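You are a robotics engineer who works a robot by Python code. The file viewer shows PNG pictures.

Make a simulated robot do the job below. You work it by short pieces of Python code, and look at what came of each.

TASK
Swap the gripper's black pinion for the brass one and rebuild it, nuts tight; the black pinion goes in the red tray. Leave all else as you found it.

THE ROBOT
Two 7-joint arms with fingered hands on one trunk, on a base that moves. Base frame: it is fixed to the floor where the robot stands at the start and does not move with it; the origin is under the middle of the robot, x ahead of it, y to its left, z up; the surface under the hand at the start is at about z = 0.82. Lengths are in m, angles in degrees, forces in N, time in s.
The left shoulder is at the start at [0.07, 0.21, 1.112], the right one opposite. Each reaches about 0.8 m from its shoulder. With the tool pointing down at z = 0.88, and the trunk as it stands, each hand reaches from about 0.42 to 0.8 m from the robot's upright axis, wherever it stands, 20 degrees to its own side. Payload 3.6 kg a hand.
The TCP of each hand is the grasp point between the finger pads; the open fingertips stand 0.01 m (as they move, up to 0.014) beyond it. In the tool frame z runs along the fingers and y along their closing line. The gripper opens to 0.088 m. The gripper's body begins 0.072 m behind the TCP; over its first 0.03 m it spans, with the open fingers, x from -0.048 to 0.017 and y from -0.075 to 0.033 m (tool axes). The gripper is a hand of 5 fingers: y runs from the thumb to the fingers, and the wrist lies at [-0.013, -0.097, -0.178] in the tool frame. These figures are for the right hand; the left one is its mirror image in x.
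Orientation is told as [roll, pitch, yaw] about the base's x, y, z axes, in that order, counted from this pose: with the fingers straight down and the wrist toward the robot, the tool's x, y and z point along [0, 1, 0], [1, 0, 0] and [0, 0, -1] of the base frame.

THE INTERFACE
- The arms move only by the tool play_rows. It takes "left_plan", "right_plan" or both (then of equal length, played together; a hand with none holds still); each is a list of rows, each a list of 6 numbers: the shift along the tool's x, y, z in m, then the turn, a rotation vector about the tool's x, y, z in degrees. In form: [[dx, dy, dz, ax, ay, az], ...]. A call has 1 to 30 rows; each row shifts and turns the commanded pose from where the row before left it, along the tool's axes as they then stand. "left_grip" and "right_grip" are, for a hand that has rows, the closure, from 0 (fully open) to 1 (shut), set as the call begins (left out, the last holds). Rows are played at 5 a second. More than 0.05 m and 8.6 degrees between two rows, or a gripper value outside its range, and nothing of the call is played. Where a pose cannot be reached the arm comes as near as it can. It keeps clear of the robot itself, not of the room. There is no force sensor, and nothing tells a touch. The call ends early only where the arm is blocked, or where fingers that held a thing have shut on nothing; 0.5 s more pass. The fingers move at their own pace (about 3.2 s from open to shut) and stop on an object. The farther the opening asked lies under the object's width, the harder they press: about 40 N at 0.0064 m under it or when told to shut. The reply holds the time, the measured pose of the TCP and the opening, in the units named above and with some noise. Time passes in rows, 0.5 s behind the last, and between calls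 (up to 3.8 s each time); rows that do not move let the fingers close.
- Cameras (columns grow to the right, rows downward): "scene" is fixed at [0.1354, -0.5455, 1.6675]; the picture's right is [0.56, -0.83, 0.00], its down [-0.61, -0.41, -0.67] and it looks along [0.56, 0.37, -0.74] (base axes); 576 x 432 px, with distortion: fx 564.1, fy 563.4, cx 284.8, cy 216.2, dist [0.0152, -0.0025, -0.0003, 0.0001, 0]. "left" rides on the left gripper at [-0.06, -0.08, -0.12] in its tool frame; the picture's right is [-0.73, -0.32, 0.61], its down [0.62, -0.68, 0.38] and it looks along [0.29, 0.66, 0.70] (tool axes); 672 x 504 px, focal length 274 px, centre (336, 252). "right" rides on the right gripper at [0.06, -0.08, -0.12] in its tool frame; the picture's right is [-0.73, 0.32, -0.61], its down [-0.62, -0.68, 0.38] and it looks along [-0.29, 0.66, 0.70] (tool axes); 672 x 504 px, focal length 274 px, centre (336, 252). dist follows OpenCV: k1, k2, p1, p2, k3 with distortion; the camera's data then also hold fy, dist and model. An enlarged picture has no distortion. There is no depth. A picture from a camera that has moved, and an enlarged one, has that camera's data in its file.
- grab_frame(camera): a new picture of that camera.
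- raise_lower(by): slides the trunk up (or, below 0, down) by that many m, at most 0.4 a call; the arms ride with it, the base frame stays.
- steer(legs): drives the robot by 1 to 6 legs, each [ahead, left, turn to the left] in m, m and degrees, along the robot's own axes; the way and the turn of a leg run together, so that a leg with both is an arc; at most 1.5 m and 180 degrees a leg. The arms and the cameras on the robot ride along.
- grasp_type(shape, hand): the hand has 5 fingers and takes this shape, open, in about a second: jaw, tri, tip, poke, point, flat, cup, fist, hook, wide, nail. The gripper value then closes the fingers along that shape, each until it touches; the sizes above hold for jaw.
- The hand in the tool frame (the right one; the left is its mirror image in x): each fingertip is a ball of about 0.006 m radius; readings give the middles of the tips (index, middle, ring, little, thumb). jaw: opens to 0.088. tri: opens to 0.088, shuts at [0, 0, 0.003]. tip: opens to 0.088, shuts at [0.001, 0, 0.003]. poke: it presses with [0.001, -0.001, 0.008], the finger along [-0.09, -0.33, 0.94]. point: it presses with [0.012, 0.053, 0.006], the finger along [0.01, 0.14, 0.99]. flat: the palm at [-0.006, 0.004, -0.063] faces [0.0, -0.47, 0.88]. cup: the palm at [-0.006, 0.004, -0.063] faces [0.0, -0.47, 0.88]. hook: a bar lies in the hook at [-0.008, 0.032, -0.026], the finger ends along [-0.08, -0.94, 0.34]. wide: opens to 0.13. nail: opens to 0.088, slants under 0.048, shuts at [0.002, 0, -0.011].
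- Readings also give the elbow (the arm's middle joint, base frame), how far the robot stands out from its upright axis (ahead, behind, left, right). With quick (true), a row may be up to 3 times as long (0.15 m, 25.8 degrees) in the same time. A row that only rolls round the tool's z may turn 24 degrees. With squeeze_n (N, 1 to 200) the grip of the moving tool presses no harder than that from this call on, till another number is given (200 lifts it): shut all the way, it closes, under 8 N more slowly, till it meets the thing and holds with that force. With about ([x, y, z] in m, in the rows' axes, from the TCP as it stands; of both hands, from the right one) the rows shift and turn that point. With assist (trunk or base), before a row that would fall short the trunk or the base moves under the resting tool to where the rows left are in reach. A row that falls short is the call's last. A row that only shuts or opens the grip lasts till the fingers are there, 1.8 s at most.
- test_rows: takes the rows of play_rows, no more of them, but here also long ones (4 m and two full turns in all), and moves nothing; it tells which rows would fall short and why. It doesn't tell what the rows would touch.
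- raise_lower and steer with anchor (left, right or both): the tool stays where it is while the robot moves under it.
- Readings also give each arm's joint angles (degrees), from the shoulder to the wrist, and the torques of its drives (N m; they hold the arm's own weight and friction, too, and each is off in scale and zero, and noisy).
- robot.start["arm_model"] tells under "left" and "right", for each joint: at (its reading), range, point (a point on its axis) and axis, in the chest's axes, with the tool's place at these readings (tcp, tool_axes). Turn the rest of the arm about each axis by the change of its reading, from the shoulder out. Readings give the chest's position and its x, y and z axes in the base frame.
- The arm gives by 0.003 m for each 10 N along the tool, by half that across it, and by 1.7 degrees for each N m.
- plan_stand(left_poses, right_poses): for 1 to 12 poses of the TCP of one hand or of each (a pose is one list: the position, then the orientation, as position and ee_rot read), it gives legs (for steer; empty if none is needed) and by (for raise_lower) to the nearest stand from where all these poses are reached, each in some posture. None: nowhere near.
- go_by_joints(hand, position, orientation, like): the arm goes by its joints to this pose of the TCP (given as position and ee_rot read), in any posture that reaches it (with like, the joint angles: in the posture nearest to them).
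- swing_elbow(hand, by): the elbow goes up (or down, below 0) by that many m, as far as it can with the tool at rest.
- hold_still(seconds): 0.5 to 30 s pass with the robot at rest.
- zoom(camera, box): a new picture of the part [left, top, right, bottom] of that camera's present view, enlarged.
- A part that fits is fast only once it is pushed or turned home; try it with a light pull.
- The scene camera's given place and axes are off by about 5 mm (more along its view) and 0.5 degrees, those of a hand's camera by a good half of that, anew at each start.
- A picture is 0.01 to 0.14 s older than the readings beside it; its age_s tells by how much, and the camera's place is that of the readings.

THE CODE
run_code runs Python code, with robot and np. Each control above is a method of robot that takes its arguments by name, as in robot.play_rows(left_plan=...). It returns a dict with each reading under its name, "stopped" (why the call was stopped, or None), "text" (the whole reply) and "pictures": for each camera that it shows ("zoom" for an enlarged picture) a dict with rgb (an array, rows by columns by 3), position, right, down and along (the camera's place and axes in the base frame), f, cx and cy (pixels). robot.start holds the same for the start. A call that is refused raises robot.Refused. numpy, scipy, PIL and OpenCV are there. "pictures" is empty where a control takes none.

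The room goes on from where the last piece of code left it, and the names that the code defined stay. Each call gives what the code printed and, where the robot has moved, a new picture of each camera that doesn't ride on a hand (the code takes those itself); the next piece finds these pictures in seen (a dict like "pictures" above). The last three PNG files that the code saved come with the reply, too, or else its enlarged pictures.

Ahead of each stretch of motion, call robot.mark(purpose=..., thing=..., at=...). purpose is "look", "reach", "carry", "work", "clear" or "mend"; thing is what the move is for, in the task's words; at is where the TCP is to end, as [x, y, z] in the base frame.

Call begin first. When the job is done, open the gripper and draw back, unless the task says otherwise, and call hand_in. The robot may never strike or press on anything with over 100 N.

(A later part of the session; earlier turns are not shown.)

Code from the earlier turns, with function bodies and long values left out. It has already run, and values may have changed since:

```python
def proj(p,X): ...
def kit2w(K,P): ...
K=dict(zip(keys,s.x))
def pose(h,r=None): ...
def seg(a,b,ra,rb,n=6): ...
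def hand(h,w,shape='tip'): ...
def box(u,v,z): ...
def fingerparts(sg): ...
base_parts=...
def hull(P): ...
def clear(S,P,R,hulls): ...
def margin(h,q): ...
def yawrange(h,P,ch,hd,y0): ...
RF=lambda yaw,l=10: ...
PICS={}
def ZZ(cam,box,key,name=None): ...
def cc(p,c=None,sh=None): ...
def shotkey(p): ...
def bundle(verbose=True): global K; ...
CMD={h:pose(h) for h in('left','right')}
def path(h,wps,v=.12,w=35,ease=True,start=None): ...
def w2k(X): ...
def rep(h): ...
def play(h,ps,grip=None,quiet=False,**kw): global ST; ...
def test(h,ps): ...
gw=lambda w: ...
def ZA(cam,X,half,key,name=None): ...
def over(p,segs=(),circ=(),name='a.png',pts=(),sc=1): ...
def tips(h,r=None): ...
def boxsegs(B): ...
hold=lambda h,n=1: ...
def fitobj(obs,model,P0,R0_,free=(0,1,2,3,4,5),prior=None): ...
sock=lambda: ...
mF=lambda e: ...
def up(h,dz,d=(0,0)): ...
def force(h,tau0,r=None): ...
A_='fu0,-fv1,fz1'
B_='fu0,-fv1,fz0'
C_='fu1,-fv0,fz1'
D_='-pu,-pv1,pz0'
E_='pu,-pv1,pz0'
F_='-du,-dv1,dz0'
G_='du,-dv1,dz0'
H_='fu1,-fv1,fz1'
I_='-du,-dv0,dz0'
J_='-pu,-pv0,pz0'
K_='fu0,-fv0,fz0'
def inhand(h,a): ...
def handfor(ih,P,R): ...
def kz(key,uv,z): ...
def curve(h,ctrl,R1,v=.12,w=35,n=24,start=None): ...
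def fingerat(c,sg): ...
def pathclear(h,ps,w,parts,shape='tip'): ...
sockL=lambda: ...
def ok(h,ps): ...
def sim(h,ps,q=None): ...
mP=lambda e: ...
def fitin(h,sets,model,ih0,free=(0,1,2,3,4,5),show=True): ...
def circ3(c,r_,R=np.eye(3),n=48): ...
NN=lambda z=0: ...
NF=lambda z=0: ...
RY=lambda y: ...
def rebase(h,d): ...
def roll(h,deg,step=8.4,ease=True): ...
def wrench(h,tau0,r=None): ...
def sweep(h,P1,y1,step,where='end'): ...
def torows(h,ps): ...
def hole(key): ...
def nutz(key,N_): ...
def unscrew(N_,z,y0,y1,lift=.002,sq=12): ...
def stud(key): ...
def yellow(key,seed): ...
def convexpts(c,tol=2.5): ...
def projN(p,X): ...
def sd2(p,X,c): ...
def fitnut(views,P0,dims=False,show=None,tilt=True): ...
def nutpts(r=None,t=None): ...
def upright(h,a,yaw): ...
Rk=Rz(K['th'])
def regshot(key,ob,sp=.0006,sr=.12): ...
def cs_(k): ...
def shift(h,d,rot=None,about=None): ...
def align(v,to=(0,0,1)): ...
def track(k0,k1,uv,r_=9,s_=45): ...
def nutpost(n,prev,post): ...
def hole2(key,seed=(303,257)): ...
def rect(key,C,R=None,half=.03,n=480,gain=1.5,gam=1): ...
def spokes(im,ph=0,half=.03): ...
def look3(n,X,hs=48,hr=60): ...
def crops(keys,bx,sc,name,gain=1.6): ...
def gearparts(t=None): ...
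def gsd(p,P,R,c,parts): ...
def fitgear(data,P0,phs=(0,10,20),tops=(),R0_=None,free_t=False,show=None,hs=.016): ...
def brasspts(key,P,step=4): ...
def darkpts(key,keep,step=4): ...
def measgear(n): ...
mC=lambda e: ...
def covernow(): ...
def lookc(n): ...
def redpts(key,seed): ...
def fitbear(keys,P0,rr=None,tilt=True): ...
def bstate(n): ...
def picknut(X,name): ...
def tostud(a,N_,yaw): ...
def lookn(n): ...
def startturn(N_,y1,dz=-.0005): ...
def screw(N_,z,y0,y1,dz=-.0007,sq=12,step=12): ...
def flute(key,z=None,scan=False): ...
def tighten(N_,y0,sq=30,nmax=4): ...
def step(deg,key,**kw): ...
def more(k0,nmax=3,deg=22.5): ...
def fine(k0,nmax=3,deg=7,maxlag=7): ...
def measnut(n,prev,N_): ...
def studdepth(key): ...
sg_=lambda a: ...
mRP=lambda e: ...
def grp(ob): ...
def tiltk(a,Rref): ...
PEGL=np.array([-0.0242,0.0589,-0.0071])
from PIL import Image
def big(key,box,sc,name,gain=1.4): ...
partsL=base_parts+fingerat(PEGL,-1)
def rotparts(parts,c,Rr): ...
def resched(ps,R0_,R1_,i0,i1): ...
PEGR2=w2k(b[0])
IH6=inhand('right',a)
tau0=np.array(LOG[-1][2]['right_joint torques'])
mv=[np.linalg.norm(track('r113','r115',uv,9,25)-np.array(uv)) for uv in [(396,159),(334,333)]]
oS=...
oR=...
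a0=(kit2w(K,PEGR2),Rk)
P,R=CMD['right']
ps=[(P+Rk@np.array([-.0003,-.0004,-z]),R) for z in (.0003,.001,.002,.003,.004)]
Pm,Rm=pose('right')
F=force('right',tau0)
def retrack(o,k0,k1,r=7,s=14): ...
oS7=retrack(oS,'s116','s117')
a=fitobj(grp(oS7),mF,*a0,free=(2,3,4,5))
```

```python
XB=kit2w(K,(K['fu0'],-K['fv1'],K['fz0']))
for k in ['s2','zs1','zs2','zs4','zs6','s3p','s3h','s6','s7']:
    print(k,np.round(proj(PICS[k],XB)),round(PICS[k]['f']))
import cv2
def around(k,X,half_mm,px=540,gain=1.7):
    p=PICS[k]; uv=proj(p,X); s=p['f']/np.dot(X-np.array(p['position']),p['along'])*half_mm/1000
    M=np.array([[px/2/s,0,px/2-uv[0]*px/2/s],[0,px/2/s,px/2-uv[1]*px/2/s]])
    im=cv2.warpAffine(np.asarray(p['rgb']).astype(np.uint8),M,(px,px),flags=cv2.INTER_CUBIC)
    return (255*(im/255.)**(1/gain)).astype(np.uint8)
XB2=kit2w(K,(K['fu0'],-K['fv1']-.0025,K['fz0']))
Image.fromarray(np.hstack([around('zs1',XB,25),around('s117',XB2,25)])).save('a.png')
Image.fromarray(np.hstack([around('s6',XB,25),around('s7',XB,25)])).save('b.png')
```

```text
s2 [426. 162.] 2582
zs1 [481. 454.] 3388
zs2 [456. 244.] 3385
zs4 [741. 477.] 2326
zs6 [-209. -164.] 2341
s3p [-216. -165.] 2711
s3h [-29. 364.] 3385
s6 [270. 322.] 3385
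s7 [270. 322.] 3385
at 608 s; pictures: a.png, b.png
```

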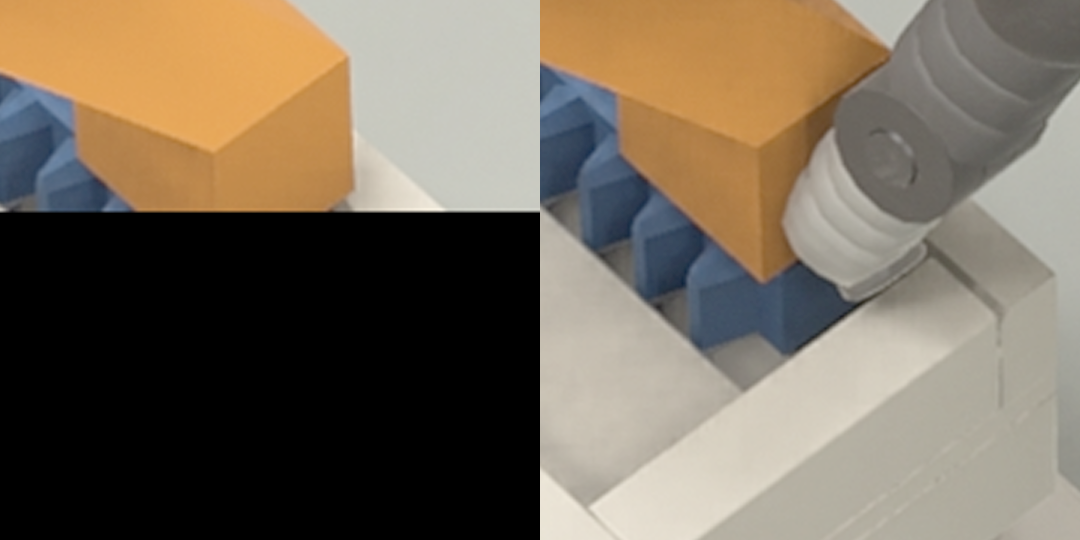

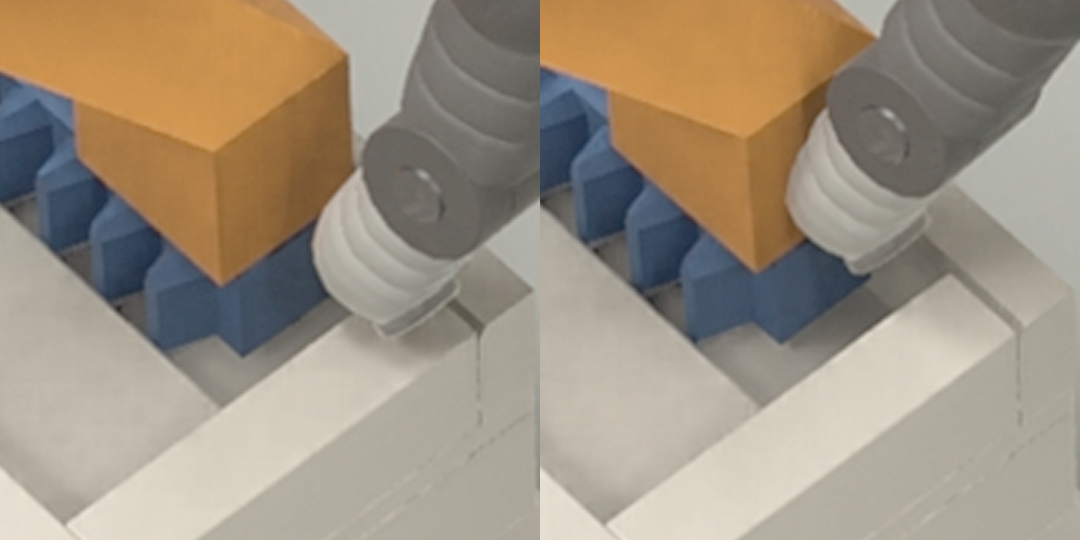

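```python
P,R=CMD['right']
ps=[(P+Rk@np.array([0,0,-z]),R) for z in (.001,.002,.003)]
play('right',ps)
Pm,Rm=pose('right'); F=force('right',tau0); print(F, np.round(w2k(Pm+Rm@IH6[0])*1000,2))
print(wrench('right',tau0))
ZZ('right',[200,190,420,355],'r118','c.png')
ZA('scene',kit2w(K,(0.012,-0.04,0.025)),48,'s118','b.png')
ZA('left',kit2w(K,(0.01,-0.0,0.03)),80,'l118')
for uv in [(368,290),(371,337),(323,295),(249,244),(350,358),(378,360),(400,343)]: print(uv,np.round(track('s117','s118',uv,6,10)-np.array(uv),2))
Image.fromarray(np.hstack([around('s6',XB,16),around('s118',XB2,16)])).save('a.png')
```

```text
right t 608.2 pos [ 0.5894 -0.1946  0.9187] kit [ 25.2 -57.2   2.3] rot [16.8, -0.8, 75.8] err mm [-0.4  1.3  7.6] deg [ 0.5 -0.4  0.1] w 0.0138 
  q [88.7, 40.5, -92.6, 89.4, 122.5, -60.8, -31.3] tau [6.83, -0.3, 1.31, -1.06, -1.22, -0.15, -0.25] 
  tips [[-0.0003, 0.0121, 0.0039], [-0.0075, -0.0021, -0.0488], [0.001, -0.0136, 0.0017]]  
[  1.2481  -0.4455 -13.8992] [ 24.08 -57.75  -6.56]
[  1.82  -0.26 -14.03  -0.03   0.13   0.02]
(368, 290) [-0.09  0.11]
(371, 337) [-0.11  0.04]
(323, 295) [-0.12  0.06]
(249, 244) [-1.05  0.27]
(350, 358) [-0.03  0.03]
(378, 360) [0.01 0.02]
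(400, 343) [-0.07  0.19]
at 608 s; pictures: scene, c.png, b.png, a.png
```

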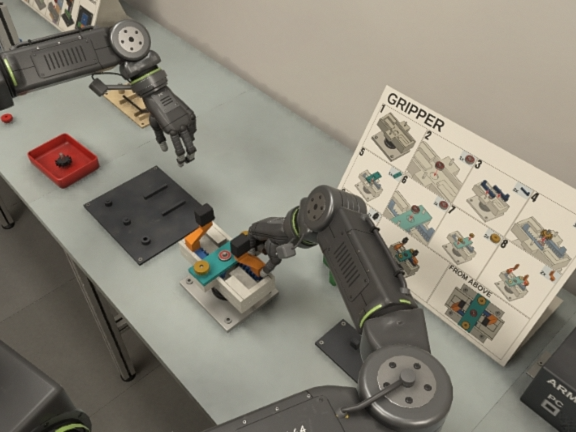

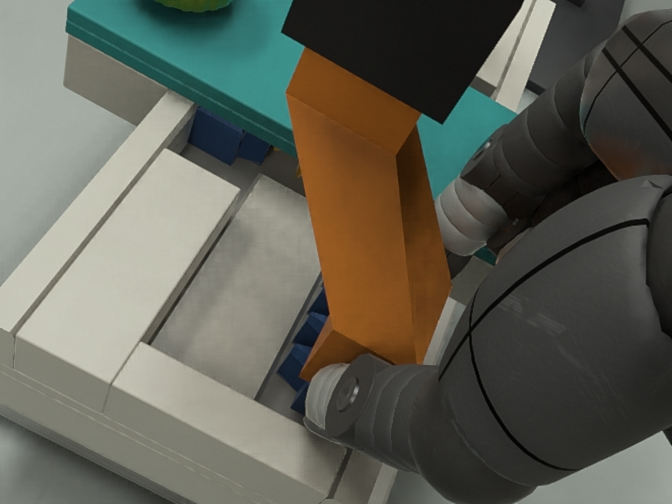

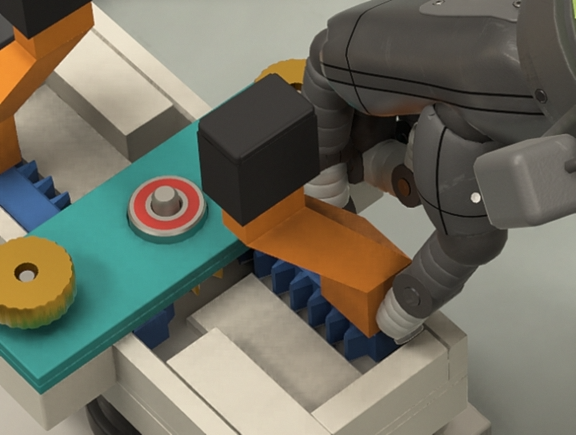

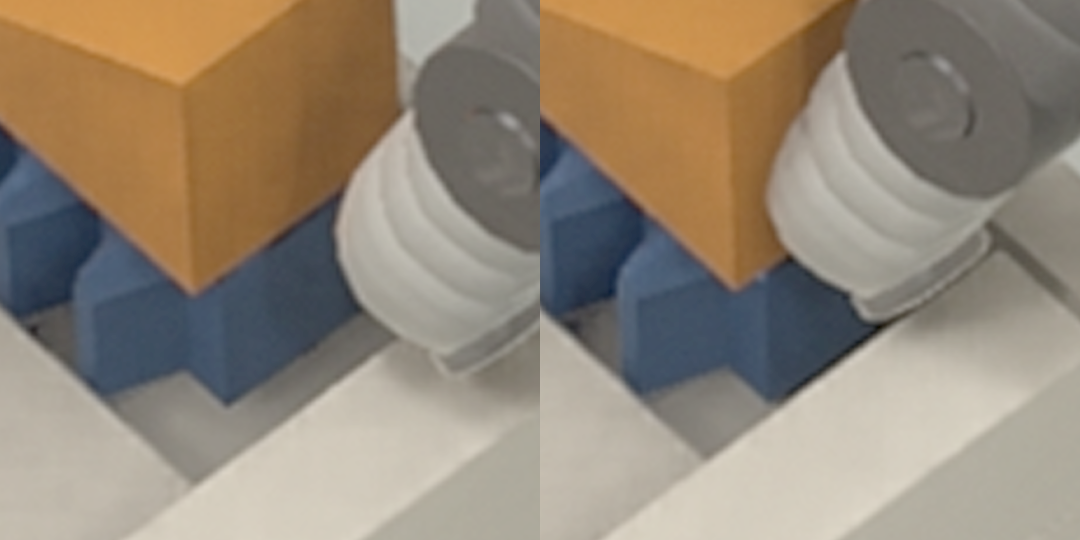

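```python
P,R=CMD['right']
z0=w2k(P)[2]
ps=[(P+np.array([0,0,z-z0])+Rk@np.array([0,.0008,0]),R) for z in (-.002,.001,.003,.0045,.0056)]
play('right',ps)
Pm,Rm=pose('right'); F=force('right',tau0); print(F, np.round(w2k(Pm+Rm@IH6[0])*1000,2))
ZZ('right',[200,190,420,355],'r119','c.png')
ZA('scene',kit2w(K,(0.012,-0.04,0.025)),48,'s119','b.png')
ZA('left',kit2w(K,(0.01,-0.0,0.03)),80,'l119')
for uv in [(368,290),(371,337),(323,295),(249,244),(350,358),(378,360),(400,343),(298,280)]: print(uv,np.round(track('s118','s119',uv,6,10)-np.array(uv),2))
Image.fromarray(np.hstack([around('s118',XB2,20),around('s119',XB2,20)])).save('a.png')
```

```text
right t 609.3 pos [ 0.5889 -0.1953  0.921 ] kit [ 24.9 -58.    4.6] rot [17.0, -0.2, 75.8] err mm [-1.1 -0.2 -1. ] deg [-0.  -0.   0.1] w 0.0135 
  q [89.9, 40.4, -93.9, 89.7, 123.2, -60.6, -31.0] tau [14.92, 1.0, 7.71, -0.59, 0.29, 0.59, 0.03] 
  tips [[-0.0003, 0.0121, 0.0039], [-0.0075, -0.0021, -0.0488], [0.001, -0.0136, 0.0017]]  
[ 1.8445 -1.8612  3.7831] [ 23.73 -58.64  -4.25]
(368, 290) [-1.  -4.1]
(371, 337) [-0.77 -3.43]
(323, 295) [-0.93 -3.01]
(249, 244) [-1.67 -5.01]
(350, 358) [-1.23 -0.87]
(378, 360) [ 2.75 -2.1 ]
(400, 343) [ 5.14 -3.95]
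(298, 280) [-0.29 -3.23]
at 609 s; pictures: scene, c.png, b.png, a.png
```

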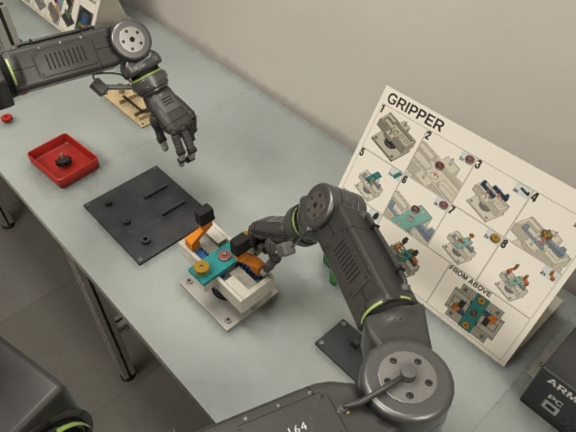

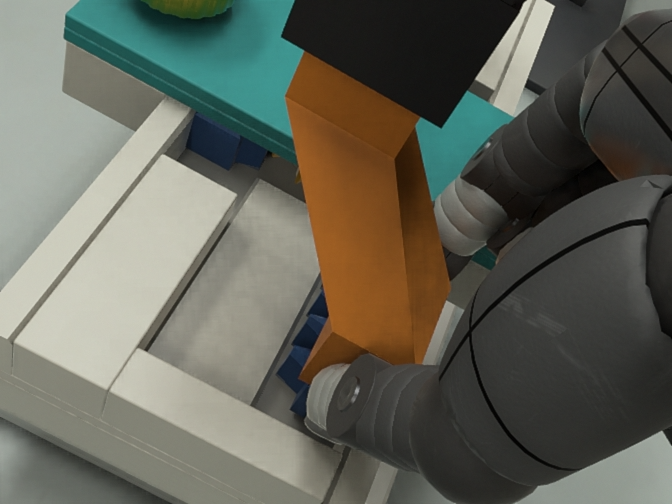

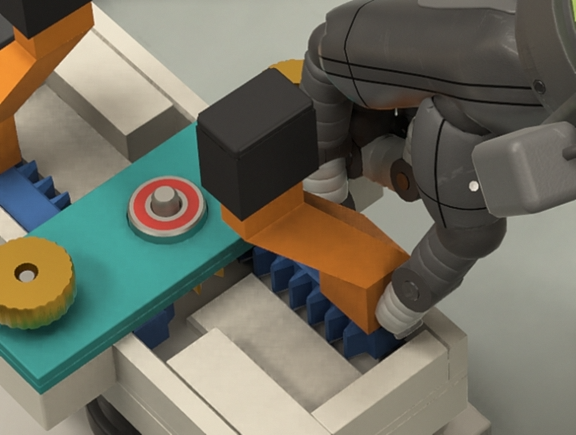

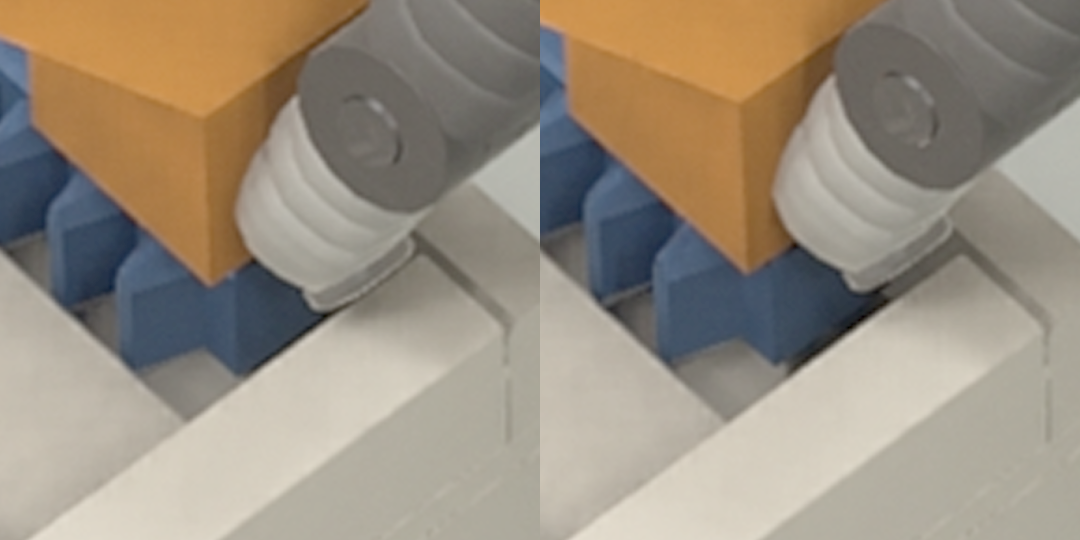

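```python
play('right',hold('right',2),grip=1.0,squeeze_n=8)
Pm,Rm=pose('right'); F=force('right',tau0); print(F, np.round(w2k(Pm+Rm@IH6[0])*1000,2))
ZA('scene',kit2w(K,(0.012,-0.04,0.025)),48,'s120','b.png')
for uv in [(368,290),(371,337),(323,295),(249,244),(350,358),(378,360),(400,343),(298,280)]: print(uv,np.round(track('s118','s120',uv,6,10)-np.array(uv),2))
Image.fromarray(np.hstack([around('s118',XB2,20,450),around('s119',XB2,20,450),around('s120',XB2,20,450)])).save('a.png')
```

```text
right t 610.3 pos [ 0.5899 -0.194   0.9209] kit [ 25.6 -56.5   4.5] rot [17.0, -0.2, 75.7] err mm [-0.1  1.1 -1.1] deg [-0. -0. -0.] w 0.0154 
  q [89.9, 40.4, -93.9, 89.8, 123.2, -60.6, -30.9] tau [14.45, 0.34, 6.91, -0.82, 0.19, 0.46, 0.02] 
  tips [[-0.0007, 0.0135, 0.003], [-0.0074, -0.0002, -0.0502], [0.0004, -0.0151, 0.0018]]  
[ 1.5765 -1.7699  2.0929] [ 24.4  -57.14  -4.35]
(368, 290) [-0.82 -4.98]
(371, 337) [-0.4  -4.12]
(323, 295) [-0.25 -3.01]
(249, 244) [-0.96 -5.06]
(350, 358) [-1.09 -0.98]
(378, 360) [ 2.81 -2.14]
(400, 343) [ 5.09 -3.91]
(298, 280) [ 0.63 -4.22]
at 610 s; pictures: scene, b.png, a.png
```

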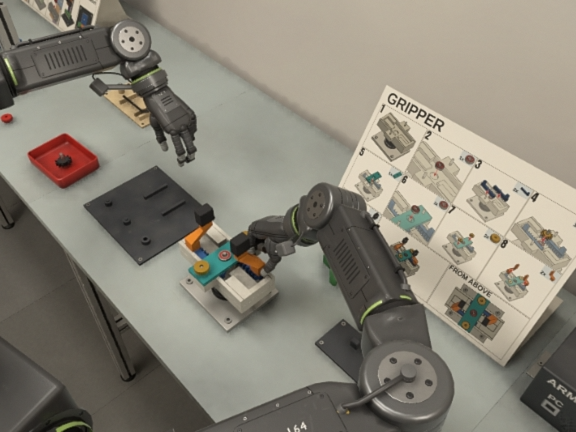

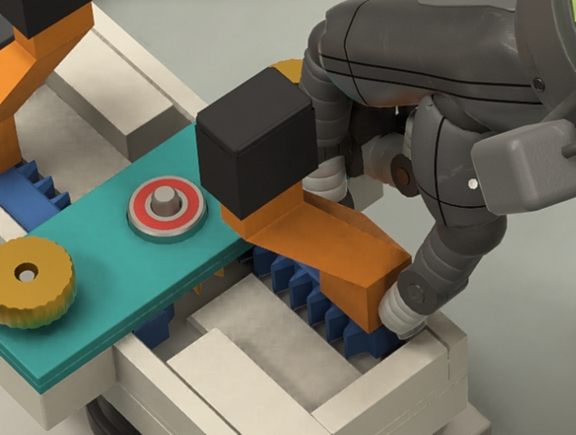

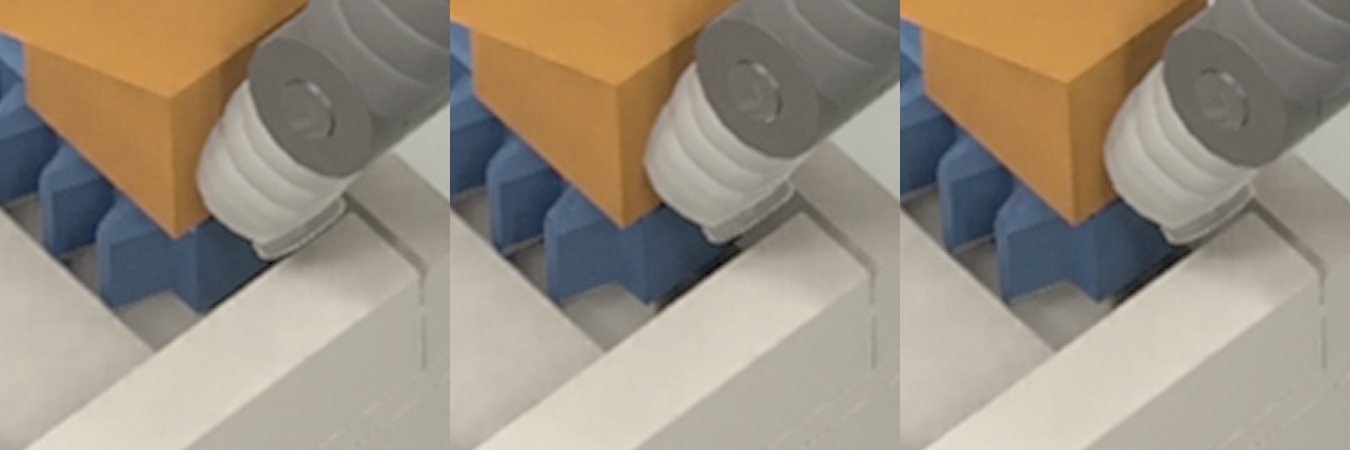

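```python
P,R=CMD['right']
Prel=P+np.array([0,0,0.0028-w2k(P)[2]])
Pend=kit2w(K,(0.075,-0.16,0.10))
robot.mark(purpose='clear',thing='right orange finger of the gripper',at=[float(x) for x in Pend])
partsAll=base_parts+fingerat(PEGL,-1)+fingerat(PEGR2+[0,.0008,0],1)
ctrl=[Prel+Rk@np.array([.012,0,.03]),Prel+Rk@np.array([.035,0,.07]),Pend]
ps=curve('right',ctrl,R,v=0.12,w=30,start=(Prel,R))
c=pathclear('right',ps,0.031,partsAll)
for (P_,R_),cc_ in zip(ps,c): print(np.round(w2k(P_)*1000),np.round(cc_.min()*1000),cc_.argmin())
print(ok('right',[(Prel,R)]+ps))
okk=play('right',[(Prel,R)]*4,grip=gw(0.031),squeeze_n=30)
ZA('scene',kit2w(K,(0.012,-0.04,0.025)),48,'s121','b.png')
```

```text
min clear mm [12.  9. 56.  8. 98. 70. 49. 62. 59.  5.  2. 14. 13.] rows [0 0 0 0 0 0 0 0 0 0 0 0 0] 8
[ 31. -58.  14.] 2.0 10
[ 40. -61.  34.] 11.0 10
[ 50. -71.  53.] 29.0 3
[ 58. -87.  68.] 38.0 12
[  65. -106.   80.] 44.0 12
[  69. -127.   90.] 49.0 12
[  73. -149.   97.] 59.0 12
[  75. -160.  100.] 70.0 12
True
right t 611.7 pos [ 0.5911 -0.1941  0.9194] kit [ 26.7 -56.3   3. ] rot [17.0, -0.2, 75.7] err mm [1.1 1.  0.2] deg [-0. -0. -0.] w 0.0343 
  q [89.8, 40.4, -93.9, 89.6, 123.1, -60.6, -31.0] tau [11.88, -0.39, 5.5, -0.13, 0.16, 0.23, -0.06] 
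  tips [[0.0002, 0.0216, 0.0038], [-0.0071, -0.0022, -0.0392], [-0.0004, -0.0257, 0.002]]
at 612 s; pictures: scene, b.png
```

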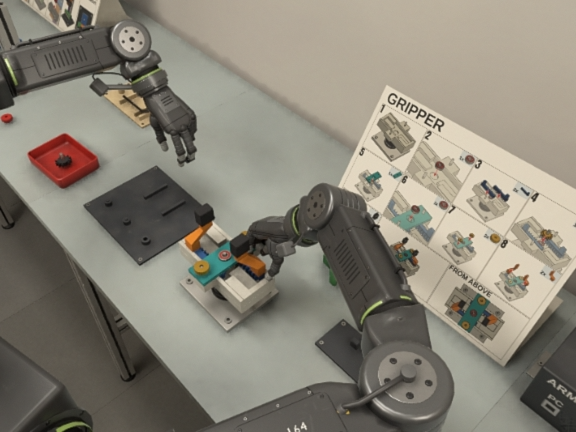

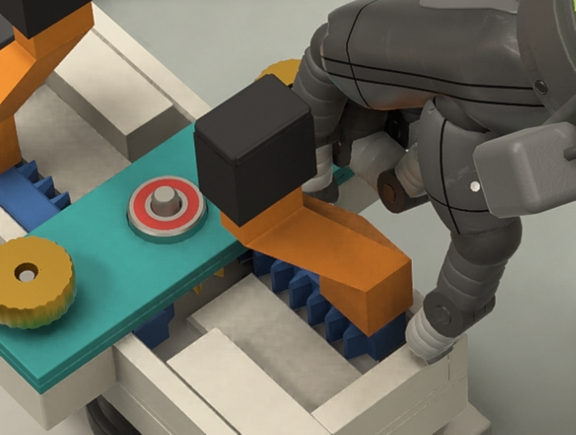

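```python
ctrl=[Prel+Rk@np.array([.019,0,.03]),Prel+Rk@np.array([.04,0,.07]),Pend]
ps=curve('right',ctrl,R,v=0.12,w=30)
c=pathclear('right',ps,0.032,partsAll)
if ok('right',ps) and c.min()>0.002:
    play('right',ps)
ZA('scene',kit2w(K,(0.0,0.0,0.02)),90,'s122','a.png')
ZA('right',kit2w(K,(0.0,0.0,0.02)),80,'r122','b.png')
ZA('left',kit2w(K,(0,0,0.02)),110,'l122','c.png')
```

```text
min clear mm [12.  8. 58.  8. 97. 69. 48. 61. 58.  5.  2. 16. 15.] rows [0 0 0 0 0 0 1 0 0 0 0 0 0] 8
right t 613.9 pos [ 0.6147 -0.3064  1.0138] kit [  76.1 -159.9   97.4] rot [17.1, -0.4, 75.8] err mm [ 1.  -0.2 -2.6] deg [0.2 0.  0.1] w 0.0302 
  q [101.5, 47.9, -94.9, 78.3, 134.2, -78.9, -41.9] tau [12.86, -1.83, 5.85, -0.25, 0.53, 0.2, 0.03] 
  tips [[0.0002, 0.0216, 0.0038], [-0.0071, -0.0022, -0.0392], [0.0, -0.0226, 0.0029]]
at 614 s; pictures: scene, a.png, b.png, c.png
```

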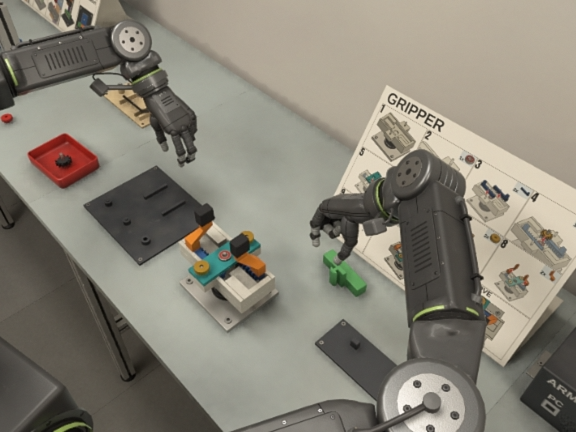

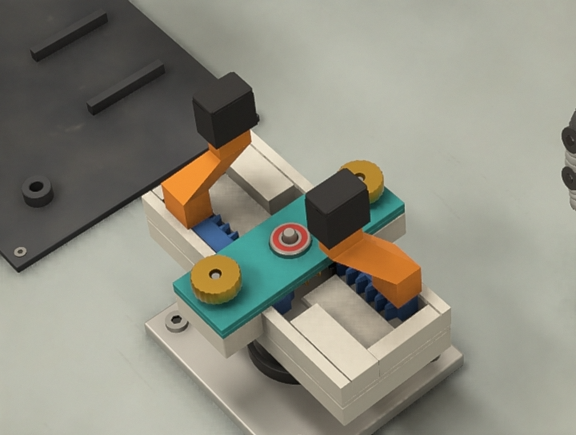

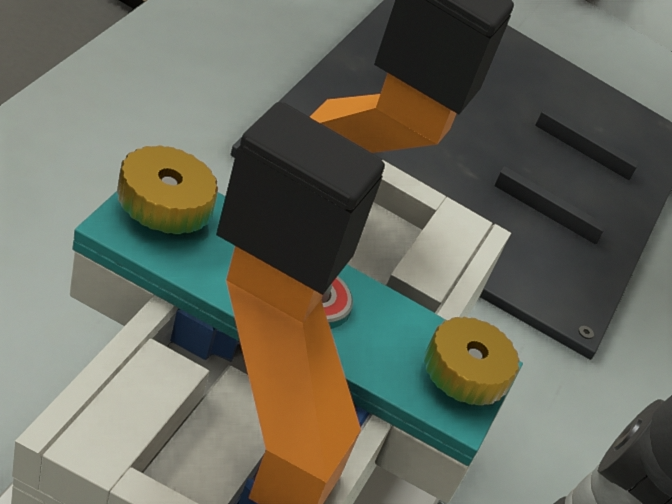

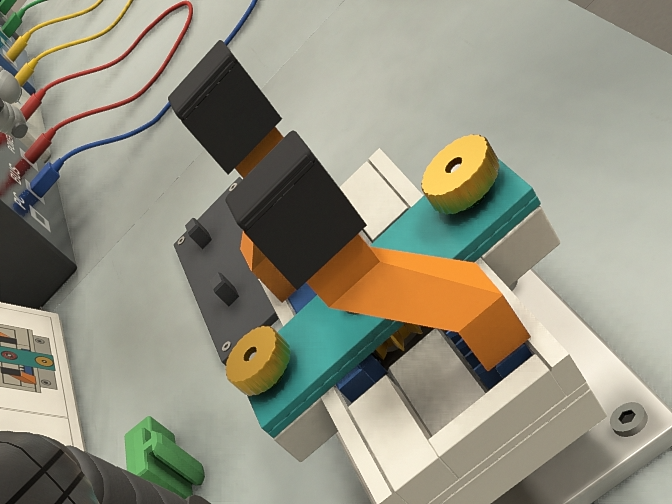

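```python
s0=np.asarray(robot.start['pictures']['scene']['rgb']).astype(np.uint8); s1=np.asarray(seen['scene']['rgb']).astype(np.uint8)
Image.fromarray(np.hstack([s0,s1])).save('a.png')
ZA('scene',kit2w(K,(0.012,-0.04,0.025)),48,'s123')
ZA('scene',kit2w(K,(-0.012,0.045,0.025)),48,'s124')
ZZ('scene',[15,122,111,194],'s125')
XL=kit2w(K,(-K['fu1'],K['fv0'],K['fz0'])); XL2=kit2w(K,(-K['fu1'],K['fv0']+.0025,K['fz0']))
for k in ['s2','zs1','zs2']: print(k,np.round(proj(PICS[k],XL)))
Image.fromarray(np.vstack([np.hstack([around('zs2',XB,24,450),around('s123',XB2,24,450)]),np.hstack([around('zs1',XL,24,450),around('s124',XL2,24,450)])])).save('b.png')
Image.fromarray(np.asarray(PICS['s125']['rgb']).astype(np.uint8)).save('c.png')
```

```text
s2 [136.  56.]
zs1 [101. 316.]
zs2 [ 77. 105.]
at 614 s; pictures: a.png, b.png, c.png
```

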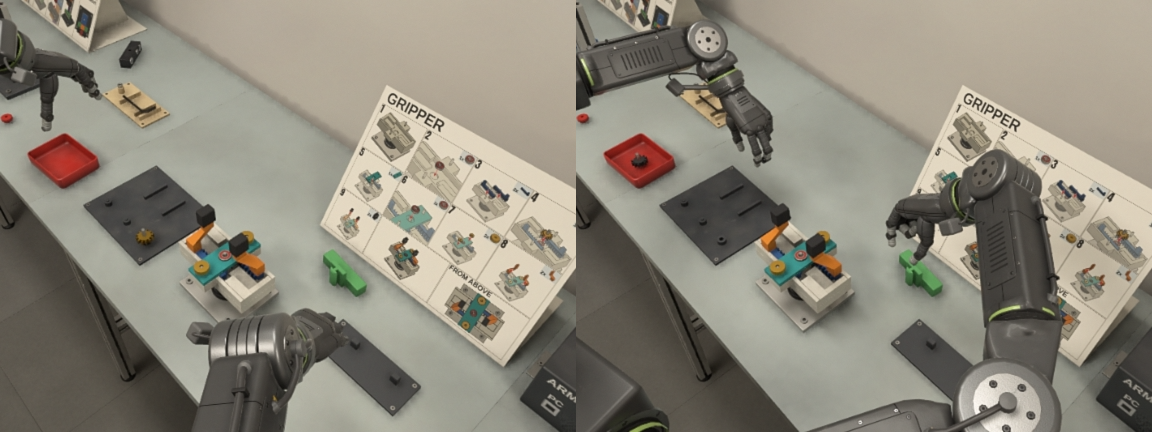

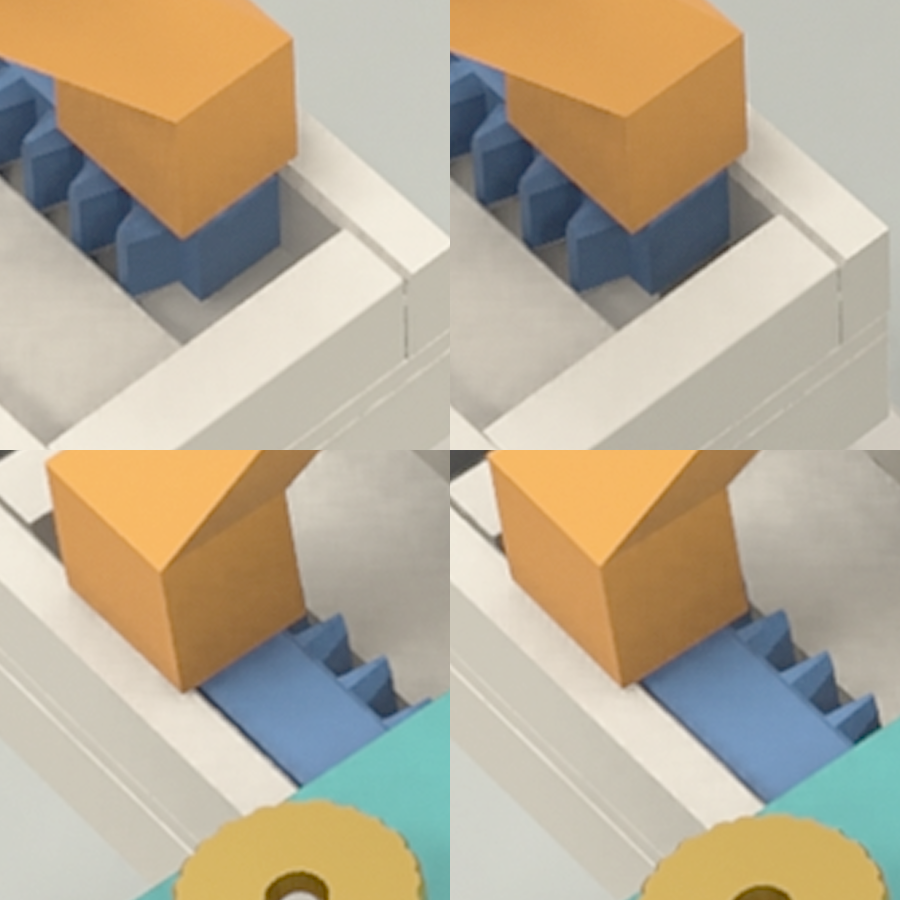

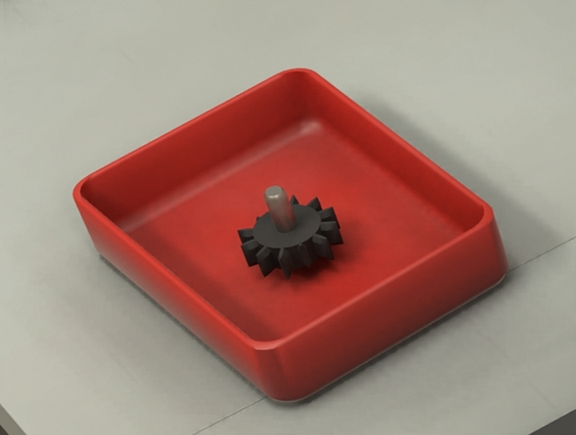

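```python
ZA('left',kit2w(K,(0,0,0)),100,'l126')
Xf=kit2w(K,(K['n'],0,K['hn']-.004)); Xn=kit2w(K,(-K['n'],0,K['hn']-.004))
Image.fromarray(np.vstack([np.hstack([around('l93',Xf,22,420,1.2),around('l126',Xf,22,420,1.2)]),np.hstack([around('l93',Xn,22,420,1.2),around('l126',Xn,22,420,1.2)])])).save('a.png')
for uv in [(426,111),(203,319),(617,386),(344,92),(555,319)]: print(uv,np.round(track('l93','l126',uv,9,20)-np.array(uv),2))
```

```text
(426, 111) [5.95 7.82]
(203, 319) [5.1  7.24]
(617, 386) [5.04 9.01]
(344, 92) [6.17 7.6 ]
(555, 319) [5.13 8.33]
at 614 s; pictures: a.png
```

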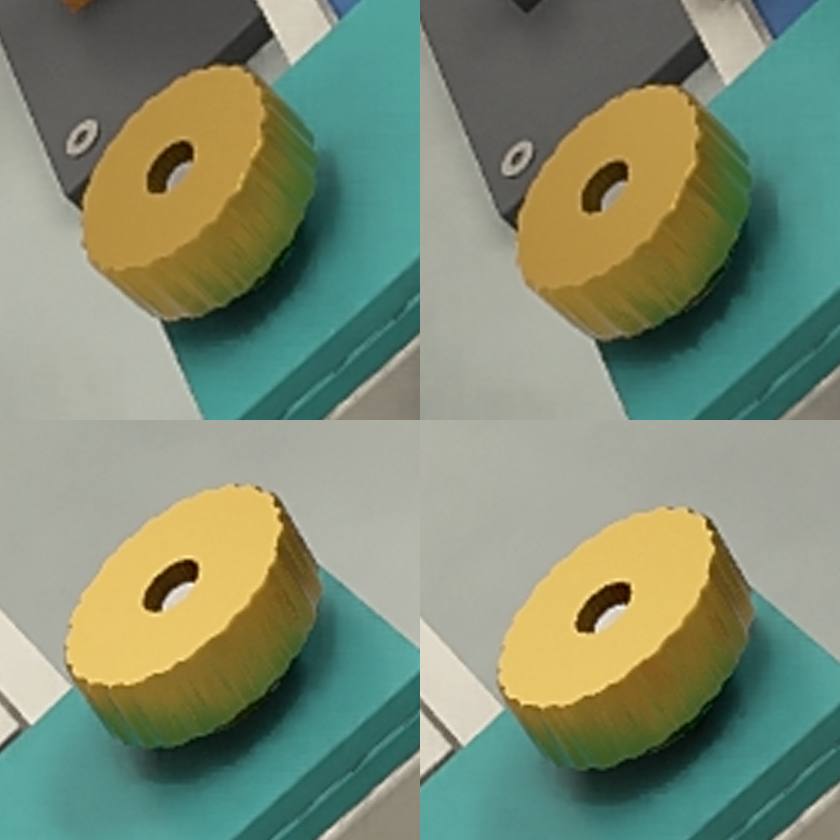

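Request:
hand_in()

```text
Handed in.
```

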